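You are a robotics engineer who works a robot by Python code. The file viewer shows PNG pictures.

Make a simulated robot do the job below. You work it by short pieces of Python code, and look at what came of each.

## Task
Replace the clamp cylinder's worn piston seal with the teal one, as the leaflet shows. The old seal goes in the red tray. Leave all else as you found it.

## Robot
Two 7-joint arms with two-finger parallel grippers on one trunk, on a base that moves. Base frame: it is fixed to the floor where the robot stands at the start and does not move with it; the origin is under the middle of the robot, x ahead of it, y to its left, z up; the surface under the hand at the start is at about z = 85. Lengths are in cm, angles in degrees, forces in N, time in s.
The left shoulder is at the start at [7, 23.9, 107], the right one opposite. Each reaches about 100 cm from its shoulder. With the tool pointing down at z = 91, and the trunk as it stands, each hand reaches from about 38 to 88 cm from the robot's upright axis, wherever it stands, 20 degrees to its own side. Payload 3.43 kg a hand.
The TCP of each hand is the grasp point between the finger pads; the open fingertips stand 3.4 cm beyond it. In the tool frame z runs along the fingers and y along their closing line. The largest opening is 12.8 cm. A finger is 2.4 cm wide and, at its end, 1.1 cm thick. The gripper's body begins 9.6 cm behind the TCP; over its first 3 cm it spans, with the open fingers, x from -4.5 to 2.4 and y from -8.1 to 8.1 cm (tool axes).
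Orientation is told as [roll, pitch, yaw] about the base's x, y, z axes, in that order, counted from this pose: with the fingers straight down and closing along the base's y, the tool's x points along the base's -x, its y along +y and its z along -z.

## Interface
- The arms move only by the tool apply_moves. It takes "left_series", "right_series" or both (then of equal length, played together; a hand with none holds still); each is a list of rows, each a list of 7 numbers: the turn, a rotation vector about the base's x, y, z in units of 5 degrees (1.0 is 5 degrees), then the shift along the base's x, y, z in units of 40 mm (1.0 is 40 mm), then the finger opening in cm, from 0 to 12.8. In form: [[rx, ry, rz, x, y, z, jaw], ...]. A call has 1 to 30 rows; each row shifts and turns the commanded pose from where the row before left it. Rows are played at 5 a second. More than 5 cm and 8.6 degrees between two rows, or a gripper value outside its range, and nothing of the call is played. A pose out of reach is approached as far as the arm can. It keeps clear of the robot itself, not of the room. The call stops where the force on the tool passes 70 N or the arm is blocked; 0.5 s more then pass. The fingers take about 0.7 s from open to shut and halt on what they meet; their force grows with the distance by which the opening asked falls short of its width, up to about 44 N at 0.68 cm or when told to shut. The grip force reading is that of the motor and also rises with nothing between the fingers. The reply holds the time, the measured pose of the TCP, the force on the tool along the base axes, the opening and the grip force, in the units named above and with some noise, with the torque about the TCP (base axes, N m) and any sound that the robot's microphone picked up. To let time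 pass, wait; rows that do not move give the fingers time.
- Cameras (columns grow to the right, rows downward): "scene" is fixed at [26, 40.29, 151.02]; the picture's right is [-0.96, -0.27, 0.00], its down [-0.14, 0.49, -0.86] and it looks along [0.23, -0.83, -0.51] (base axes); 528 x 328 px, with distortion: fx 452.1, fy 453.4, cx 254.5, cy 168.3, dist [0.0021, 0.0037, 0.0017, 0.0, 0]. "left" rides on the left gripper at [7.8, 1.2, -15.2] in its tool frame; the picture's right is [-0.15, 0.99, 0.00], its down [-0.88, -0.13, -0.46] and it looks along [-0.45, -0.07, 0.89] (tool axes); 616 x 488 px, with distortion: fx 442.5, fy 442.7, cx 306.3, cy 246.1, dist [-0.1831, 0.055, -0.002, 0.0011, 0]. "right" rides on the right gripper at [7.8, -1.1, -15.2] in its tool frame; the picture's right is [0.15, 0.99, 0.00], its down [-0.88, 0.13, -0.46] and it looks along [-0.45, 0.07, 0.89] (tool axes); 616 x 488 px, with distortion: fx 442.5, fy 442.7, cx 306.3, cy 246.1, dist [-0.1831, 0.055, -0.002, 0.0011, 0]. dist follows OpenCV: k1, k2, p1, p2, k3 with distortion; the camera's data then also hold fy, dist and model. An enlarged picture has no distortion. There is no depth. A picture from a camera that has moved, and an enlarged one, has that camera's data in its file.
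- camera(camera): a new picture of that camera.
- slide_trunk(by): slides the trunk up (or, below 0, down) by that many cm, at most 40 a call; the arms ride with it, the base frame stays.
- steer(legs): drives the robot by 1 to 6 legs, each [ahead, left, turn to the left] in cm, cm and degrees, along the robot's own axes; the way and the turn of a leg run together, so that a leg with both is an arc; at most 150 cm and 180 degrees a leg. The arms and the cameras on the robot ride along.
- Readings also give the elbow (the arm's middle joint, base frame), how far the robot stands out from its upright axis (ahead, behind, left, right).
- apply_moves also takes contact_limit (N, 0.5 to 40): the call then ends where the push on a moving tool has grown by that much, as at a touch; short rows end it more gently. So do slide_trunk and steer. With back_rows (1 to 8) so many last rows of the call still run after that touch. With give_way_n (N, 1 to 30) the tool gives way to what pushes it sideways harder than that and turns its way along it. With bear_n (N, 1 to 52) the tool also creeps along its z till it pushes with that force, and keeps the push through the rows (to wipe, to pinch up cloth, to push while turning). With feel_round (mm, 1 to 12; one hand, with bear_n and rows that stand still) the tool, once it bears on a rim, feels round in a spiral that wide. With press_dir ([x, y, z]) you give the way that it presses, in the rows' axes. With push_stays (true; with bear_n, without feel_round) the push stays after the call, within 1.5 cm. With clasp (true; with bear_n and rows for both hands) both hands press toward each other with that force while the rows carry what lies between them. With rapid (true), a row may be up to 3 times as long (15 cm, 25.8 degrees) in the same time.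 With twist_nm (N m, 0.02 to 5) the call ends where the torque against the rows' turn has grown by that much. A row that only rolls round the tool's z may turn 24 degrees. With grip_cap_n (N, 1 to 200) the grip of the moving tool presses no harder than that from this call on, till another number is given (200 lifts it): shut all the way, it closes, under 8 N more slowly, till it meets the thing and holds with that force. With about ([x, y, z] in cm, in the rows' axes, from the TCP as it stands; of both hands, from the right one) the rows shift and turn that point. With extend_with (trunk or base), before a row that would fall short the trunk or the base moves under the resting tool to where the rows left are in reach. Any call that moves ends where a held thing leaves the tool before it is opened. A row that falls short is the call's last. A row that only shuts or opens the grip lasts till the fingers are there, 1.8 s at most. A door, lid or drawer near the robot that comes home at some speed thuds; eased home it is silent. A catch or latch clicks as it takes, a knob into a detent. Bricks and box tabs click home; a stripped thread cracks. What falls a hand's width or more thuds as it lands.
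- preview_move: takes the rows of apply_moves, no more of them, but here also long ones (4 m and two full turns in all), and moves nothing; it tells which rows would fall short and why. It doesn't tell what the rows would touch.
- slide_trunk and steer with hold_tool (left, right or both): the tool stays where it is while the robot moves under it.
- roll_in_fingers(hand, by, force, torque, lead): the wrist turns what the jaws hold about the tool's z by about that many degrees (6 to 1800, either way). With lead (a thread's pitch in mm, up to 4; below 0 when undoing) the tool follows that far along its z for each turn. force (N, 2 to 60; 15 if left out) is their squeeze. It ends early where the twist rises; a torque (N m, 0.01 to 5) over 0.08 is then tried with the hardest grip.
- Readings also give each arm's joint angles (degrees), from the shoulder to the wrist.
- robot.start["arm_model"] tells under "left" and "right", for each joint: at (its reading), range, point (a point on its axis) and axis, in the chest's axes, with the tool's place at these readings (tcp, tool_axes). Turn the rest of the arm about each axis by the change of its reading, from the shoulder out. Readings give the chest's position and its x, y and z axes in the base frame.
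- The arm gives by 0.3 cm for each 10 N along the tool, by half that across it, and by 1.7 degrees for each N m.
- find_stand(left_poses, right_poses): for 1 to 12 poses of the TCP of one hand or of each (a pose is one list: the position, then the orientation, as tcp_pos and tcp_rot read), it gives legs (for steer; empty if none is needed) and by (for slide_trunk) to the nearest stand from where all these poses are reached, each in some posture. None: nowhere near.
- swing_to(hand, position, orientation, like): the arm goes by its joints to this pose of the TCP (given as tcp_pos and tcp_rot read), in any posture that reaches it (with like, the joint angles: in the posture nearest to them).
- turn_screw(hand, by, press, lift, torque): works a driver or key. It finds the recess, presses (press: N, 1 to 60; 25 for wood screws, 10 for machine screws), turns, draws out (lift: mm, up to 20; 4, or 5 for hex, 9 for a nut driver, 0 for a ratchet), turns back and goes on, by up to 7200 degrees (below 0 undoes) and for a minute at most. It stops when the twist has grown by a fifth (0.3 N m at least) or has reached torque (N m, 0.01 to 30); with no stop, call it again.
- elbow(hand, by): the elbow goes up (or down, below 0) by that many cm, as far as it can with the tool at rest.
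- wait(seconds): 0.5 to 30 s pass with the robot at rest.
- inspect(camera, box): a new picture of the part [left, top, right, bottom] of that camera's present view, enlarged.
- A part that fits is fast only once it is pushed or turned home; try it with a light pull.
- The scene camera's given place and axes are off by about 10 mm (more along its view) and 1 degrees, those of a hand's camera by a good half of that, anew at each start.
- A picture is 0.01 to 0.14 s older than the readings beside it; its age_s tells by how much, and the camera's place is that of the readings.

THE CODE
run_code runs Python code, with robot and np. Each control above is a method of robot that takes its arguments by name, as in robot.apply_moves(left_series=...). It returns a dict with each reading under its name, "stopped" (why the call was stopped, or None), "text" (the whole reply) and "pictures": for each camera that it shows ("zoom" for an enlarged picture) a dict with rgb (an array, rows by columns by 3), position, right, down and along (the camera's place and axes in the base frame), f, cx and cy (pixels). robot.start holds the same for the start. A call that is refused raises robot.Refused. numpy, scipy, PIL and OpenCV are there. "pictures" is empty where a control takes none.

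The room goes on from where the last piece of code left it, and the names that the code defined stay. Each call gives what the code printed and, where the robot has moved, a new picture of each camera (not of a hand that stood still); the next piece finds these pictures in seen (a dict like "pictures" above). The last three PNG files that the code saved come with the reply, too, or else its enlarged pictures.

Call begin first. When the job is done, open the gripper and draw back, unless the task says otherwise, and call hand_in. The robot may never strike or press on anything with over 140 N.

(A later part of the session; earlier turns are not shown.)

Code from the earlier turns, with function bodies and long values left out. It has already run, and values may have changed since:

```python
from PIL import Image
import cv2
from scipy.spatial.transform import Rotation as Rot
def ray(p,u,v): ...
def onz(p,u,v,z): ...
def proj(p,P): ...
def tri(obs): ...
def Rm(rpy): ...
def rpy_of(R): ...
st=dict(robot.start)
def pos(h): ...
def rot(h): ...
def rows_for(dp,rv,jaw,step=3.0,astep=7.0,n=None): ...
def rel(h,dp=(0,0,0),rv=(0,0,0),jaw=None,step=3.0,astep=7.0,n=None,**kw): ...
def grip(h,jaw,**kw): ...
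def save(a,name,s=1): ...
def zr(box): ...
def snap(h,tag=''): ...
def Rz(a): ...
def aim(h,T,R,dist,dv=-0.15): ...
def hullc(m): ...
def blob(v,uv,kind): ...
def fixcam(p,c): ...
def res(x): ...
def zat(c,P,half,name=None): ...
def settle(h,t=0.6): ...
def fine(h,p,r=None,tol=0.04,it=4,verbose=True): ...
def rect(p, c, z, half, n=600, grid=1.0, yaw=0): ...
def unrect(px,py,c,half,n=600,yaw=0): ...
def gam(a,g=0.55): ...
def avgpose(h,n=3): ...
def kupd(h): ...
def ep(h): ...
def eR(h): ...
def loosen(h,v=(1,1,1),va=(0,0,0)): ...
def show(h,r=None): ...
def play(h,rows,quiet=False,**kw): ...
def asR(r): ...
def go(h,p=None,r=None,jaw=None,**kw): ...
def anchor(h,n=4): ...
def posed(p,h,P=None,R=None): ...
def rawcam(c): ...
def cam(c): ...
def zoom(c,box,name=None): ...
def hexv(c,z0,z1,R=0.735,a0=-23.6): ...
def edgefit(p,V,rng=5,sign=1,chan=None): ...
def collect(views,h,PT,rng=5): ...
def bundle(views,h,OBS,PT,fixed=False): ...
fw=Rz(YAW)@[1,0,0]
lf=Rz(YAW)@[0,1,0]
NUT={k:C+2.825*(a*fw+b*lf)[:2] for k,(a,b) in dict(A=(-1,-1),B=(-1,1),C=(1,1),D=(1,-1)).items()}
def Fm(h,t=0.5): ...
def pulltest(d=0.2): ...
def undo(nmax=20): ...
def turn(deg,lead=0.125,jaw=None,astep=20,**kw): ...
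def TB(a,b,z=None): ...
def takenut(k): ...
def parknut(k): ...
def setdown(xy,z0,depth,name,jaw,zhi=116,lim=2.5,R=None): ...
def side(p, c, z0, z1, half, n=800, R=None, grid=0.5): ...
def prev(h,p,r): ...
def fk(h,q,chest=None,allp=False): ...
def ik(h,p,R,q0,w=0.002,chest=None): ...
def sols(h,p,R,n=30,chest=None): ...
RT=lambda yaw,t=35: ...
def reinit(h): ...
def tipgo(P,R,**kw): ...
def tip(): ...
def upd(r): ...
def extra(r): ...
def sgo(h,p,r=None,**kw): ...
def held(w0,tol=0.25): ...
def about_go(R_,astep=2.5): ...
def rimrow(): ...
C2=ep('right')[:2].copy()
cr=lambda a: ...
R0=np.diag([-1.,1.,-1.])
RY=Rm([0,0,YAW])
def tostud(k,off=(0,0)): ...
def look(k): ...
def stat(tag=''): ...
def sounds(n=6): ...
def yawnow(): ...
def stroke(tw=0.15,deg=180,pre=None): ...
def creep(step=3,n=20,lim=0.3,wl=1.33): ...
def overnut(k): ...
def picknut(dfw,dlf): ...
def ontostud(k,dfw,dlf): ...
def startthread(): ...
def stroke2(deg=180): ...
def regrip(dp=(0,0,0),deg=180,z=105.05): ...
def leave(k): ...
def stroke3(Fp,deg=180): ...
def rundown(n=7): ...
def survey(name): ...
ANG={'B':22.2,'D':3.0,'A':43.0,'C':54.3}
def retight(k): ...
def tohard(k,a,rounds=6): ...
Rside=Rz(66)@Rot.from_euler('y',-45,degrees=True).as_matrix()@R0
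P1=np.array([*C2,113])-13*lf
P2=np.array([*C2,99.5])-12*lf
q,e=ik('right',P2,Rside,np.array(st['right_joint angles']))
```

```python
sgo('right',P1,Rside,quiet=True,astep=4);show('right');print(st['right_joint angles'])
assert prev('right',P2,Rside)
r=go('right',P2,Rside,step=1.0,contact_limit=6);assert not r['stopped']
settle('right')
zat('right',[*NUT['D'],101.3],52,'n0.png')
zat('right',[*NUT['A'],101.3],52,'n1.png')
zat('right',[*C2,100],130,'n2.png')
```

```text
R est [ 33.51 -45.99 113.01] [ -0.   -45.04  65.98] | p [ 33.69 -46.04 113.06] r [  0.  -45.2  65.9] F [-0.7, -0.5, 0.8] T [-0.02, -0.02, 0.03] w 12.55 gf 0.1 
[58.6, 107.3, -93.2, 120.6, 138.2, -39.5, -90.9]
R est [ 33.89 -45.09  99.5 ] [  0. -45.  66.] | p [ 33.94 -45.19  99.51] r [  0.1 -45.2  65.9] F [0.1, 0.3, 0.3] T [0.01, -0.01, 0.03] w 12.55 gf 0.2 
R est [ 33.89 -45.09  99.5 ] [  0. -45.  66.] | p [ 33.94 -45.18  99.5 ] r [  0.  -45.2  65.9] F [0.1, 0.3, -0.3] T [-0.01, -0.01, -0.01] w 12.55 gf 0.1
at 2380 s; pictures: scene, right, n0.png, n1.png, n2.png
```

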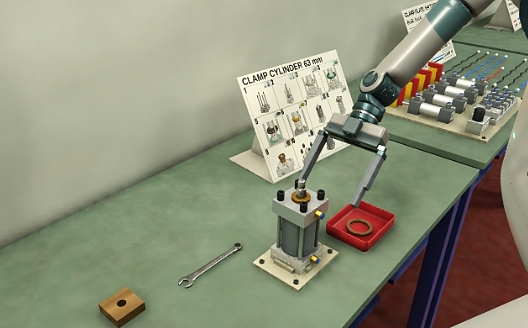

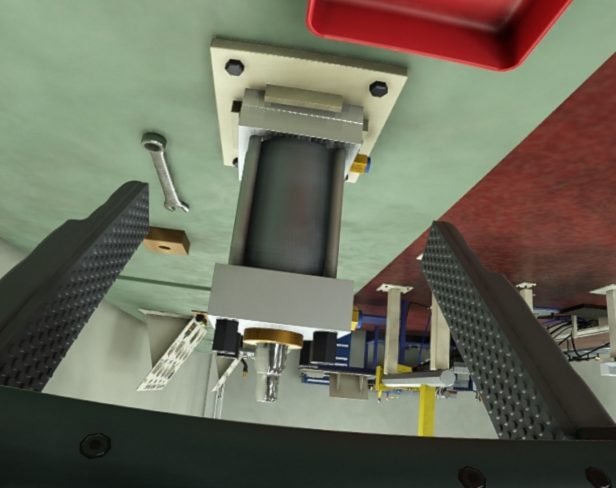

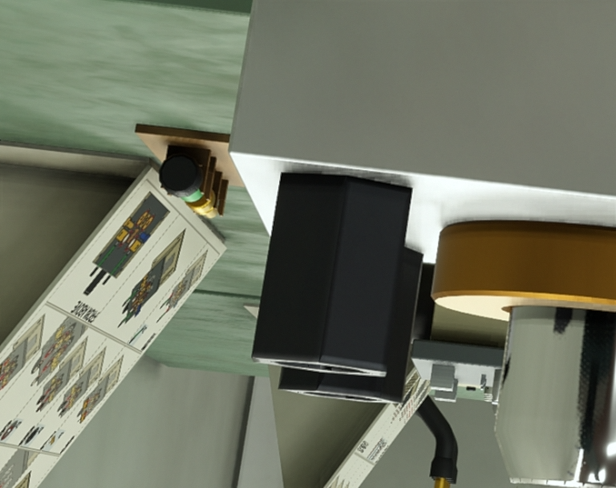

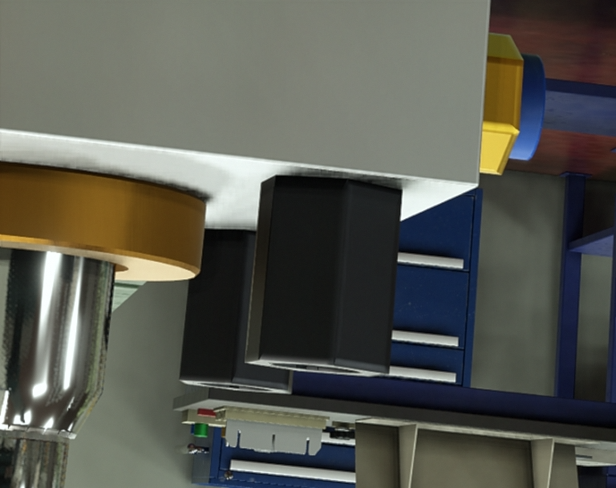

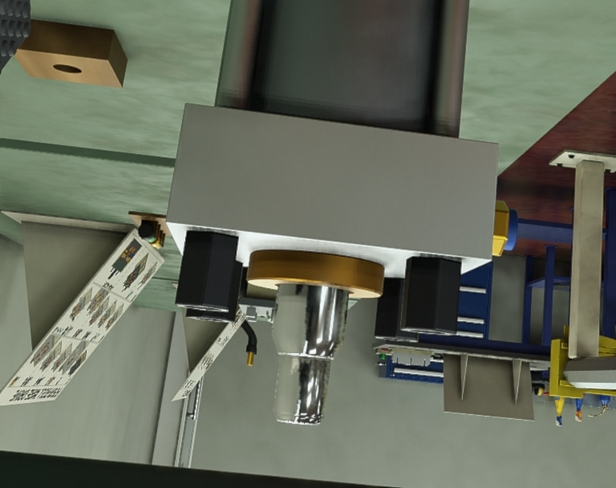

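```python
print(cam('right')['position'])
dz=100.85-cam('right')['position'][2]
r=rel('right',(0,0,dz),step=0.8,contact_limit=6);assert not r['stopped']
settle('right');print(cam('right')['position'])
a=zat('right',[*NUT['D'],101.0],52)['rgb']
b=zat('right',[*NUT['A'],101.0],52)['rgb']
Image.fromarray(np.hstack([a,b])[::-1,::-1]).save('n0.png')
Image.fromarray(zat('right',[*C2,89],110)['rgb'][::-1,::-1]).save('n1.png')
```

```text
[ 27.95 -60.06 104.07]
R est [ 33.89 -45.1   96.29] [  0. -45.  66.] | p [ 33.86 -45.18  96.37] r [  0.  -45.2  65.9] F [-0.1, -0.1, 0.0] T [-0.02, 0.02, 0.04] w 12.55 gf 0.1 
R est [ 33.89 -45.1   96.29] [  0. -45.  66.] | p [ 33.86 -45.17  96.36] r [  0.  -45.2  65.9] F [0.0, -0.7, 0.4] T [-0.01, 0.01, -0.01] w 12.55 gf 0.0 
[ 27.94 -60.07 100.86]
at 2383 s; pictures: scene, right, n0.png, n1.png
```

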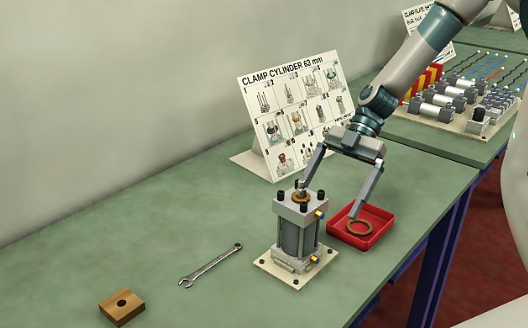

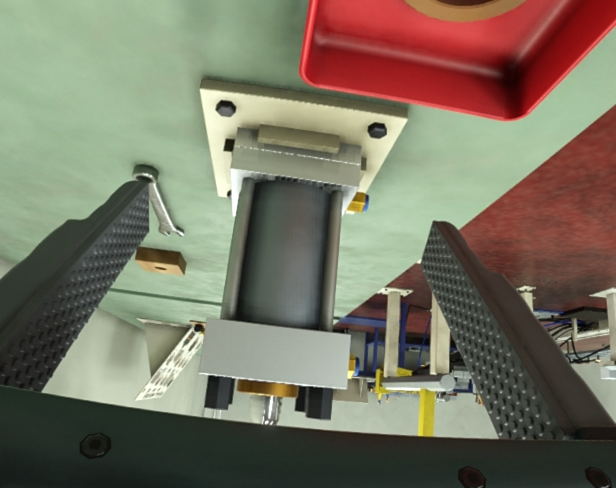

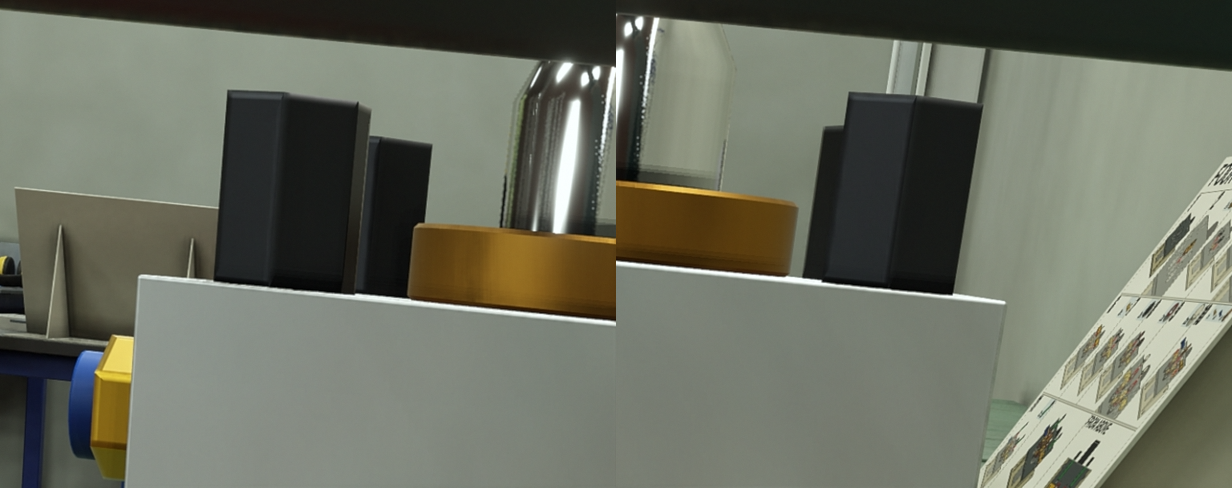

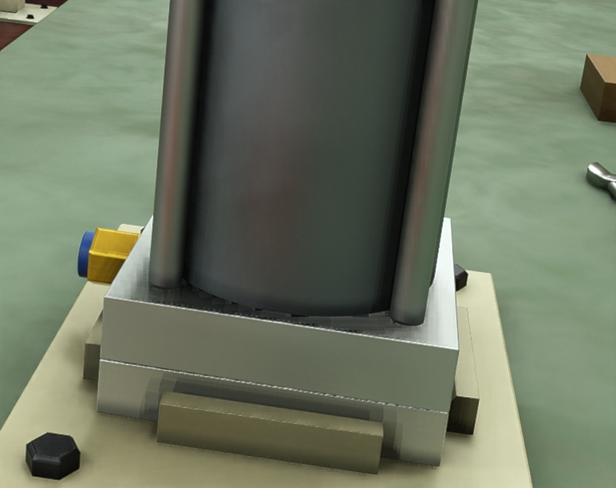

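```python
r=go('right',[*(np.array(C2)-16*lf[:2]),108],Rside,step=1.5,quiet=True);assert not r['stopped']
sgo('right',[*(np.array(C2)-16*lf[:2]+3*fw[:2]),124],Rside,step=2,quiet=True)
settle('right');print(st['left_tcp_pos'],st['left_grip_width'])
s0=robot.start['pictures']['scene']['rgb'];s1=cam('scene')['rgb']
cr=lambda a:cv2.resize(a[60:328,80:420],None,fx=2.2,fy=2.2,interpolation=cv2.INTER_CUBIC)
Image.fromarray(np.hstack([cr(s0),cr(s1)])).save('cmp.png')
zoom('scene',[240,170,410,295],'n2.png')
```

```text
R est [ 34.96 -49.95 124.02] [  0. -45.  66.] | p [ 34.85 -49.91 124.15] r [  0.  -45.2  65.9] F [-0.9, 0.8, 0.0] T [-0.01, 0.02, 0.0] w 12.55 gf 0.1 
[60.17, 27.61, 131.9] 4.03
at 2388 s; pictures: scene, right, cmp.png, n2.png
```

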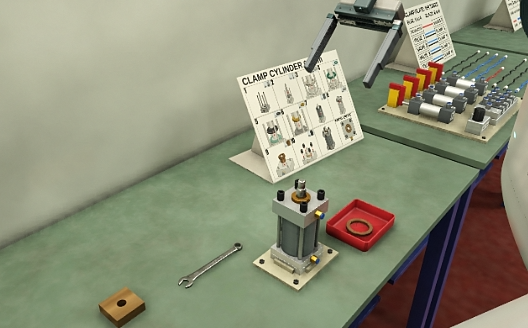

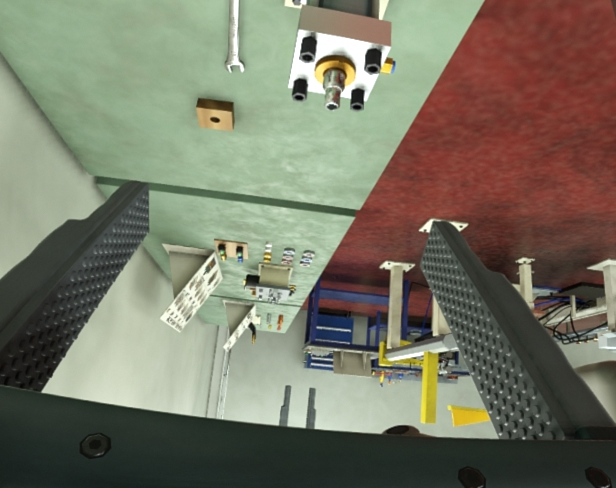

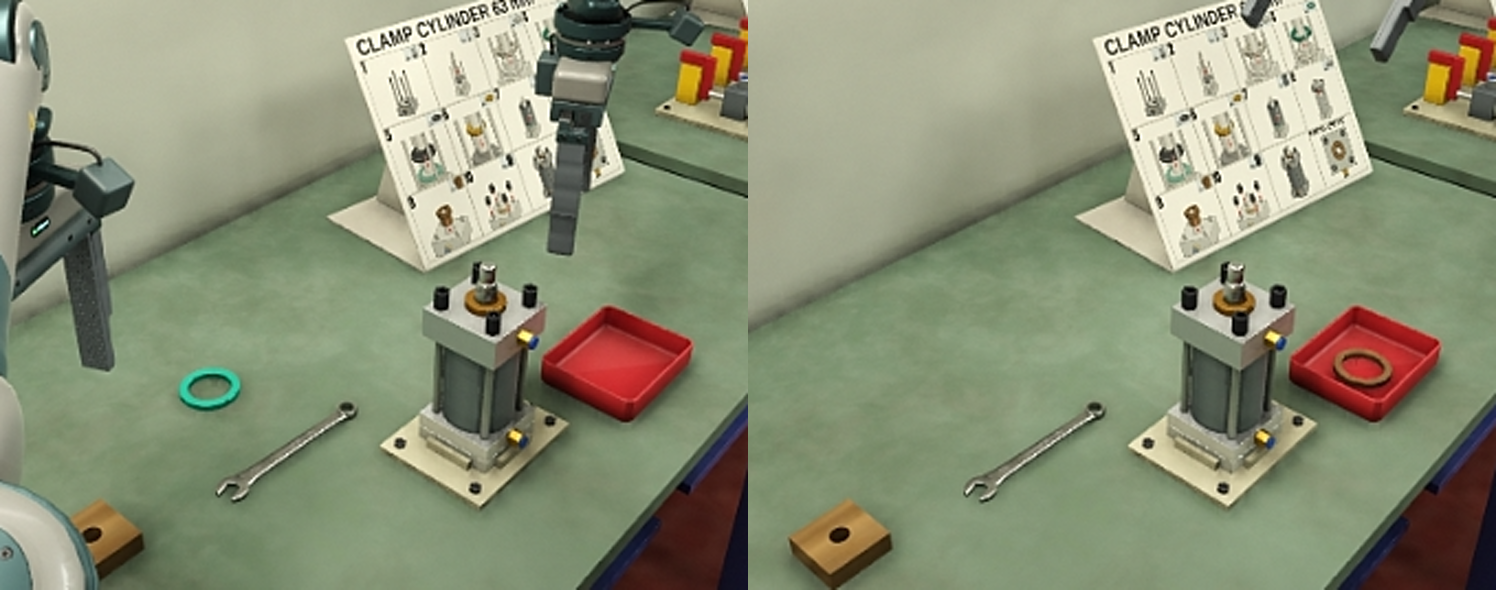

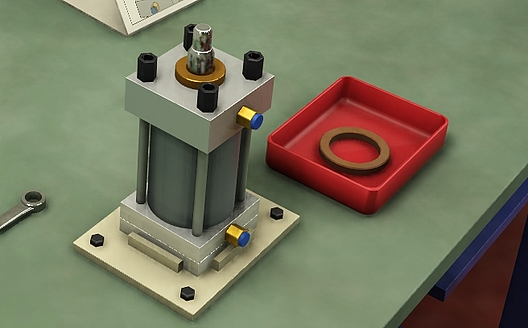

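Request:
hand_in()

```text
Handed in.
```

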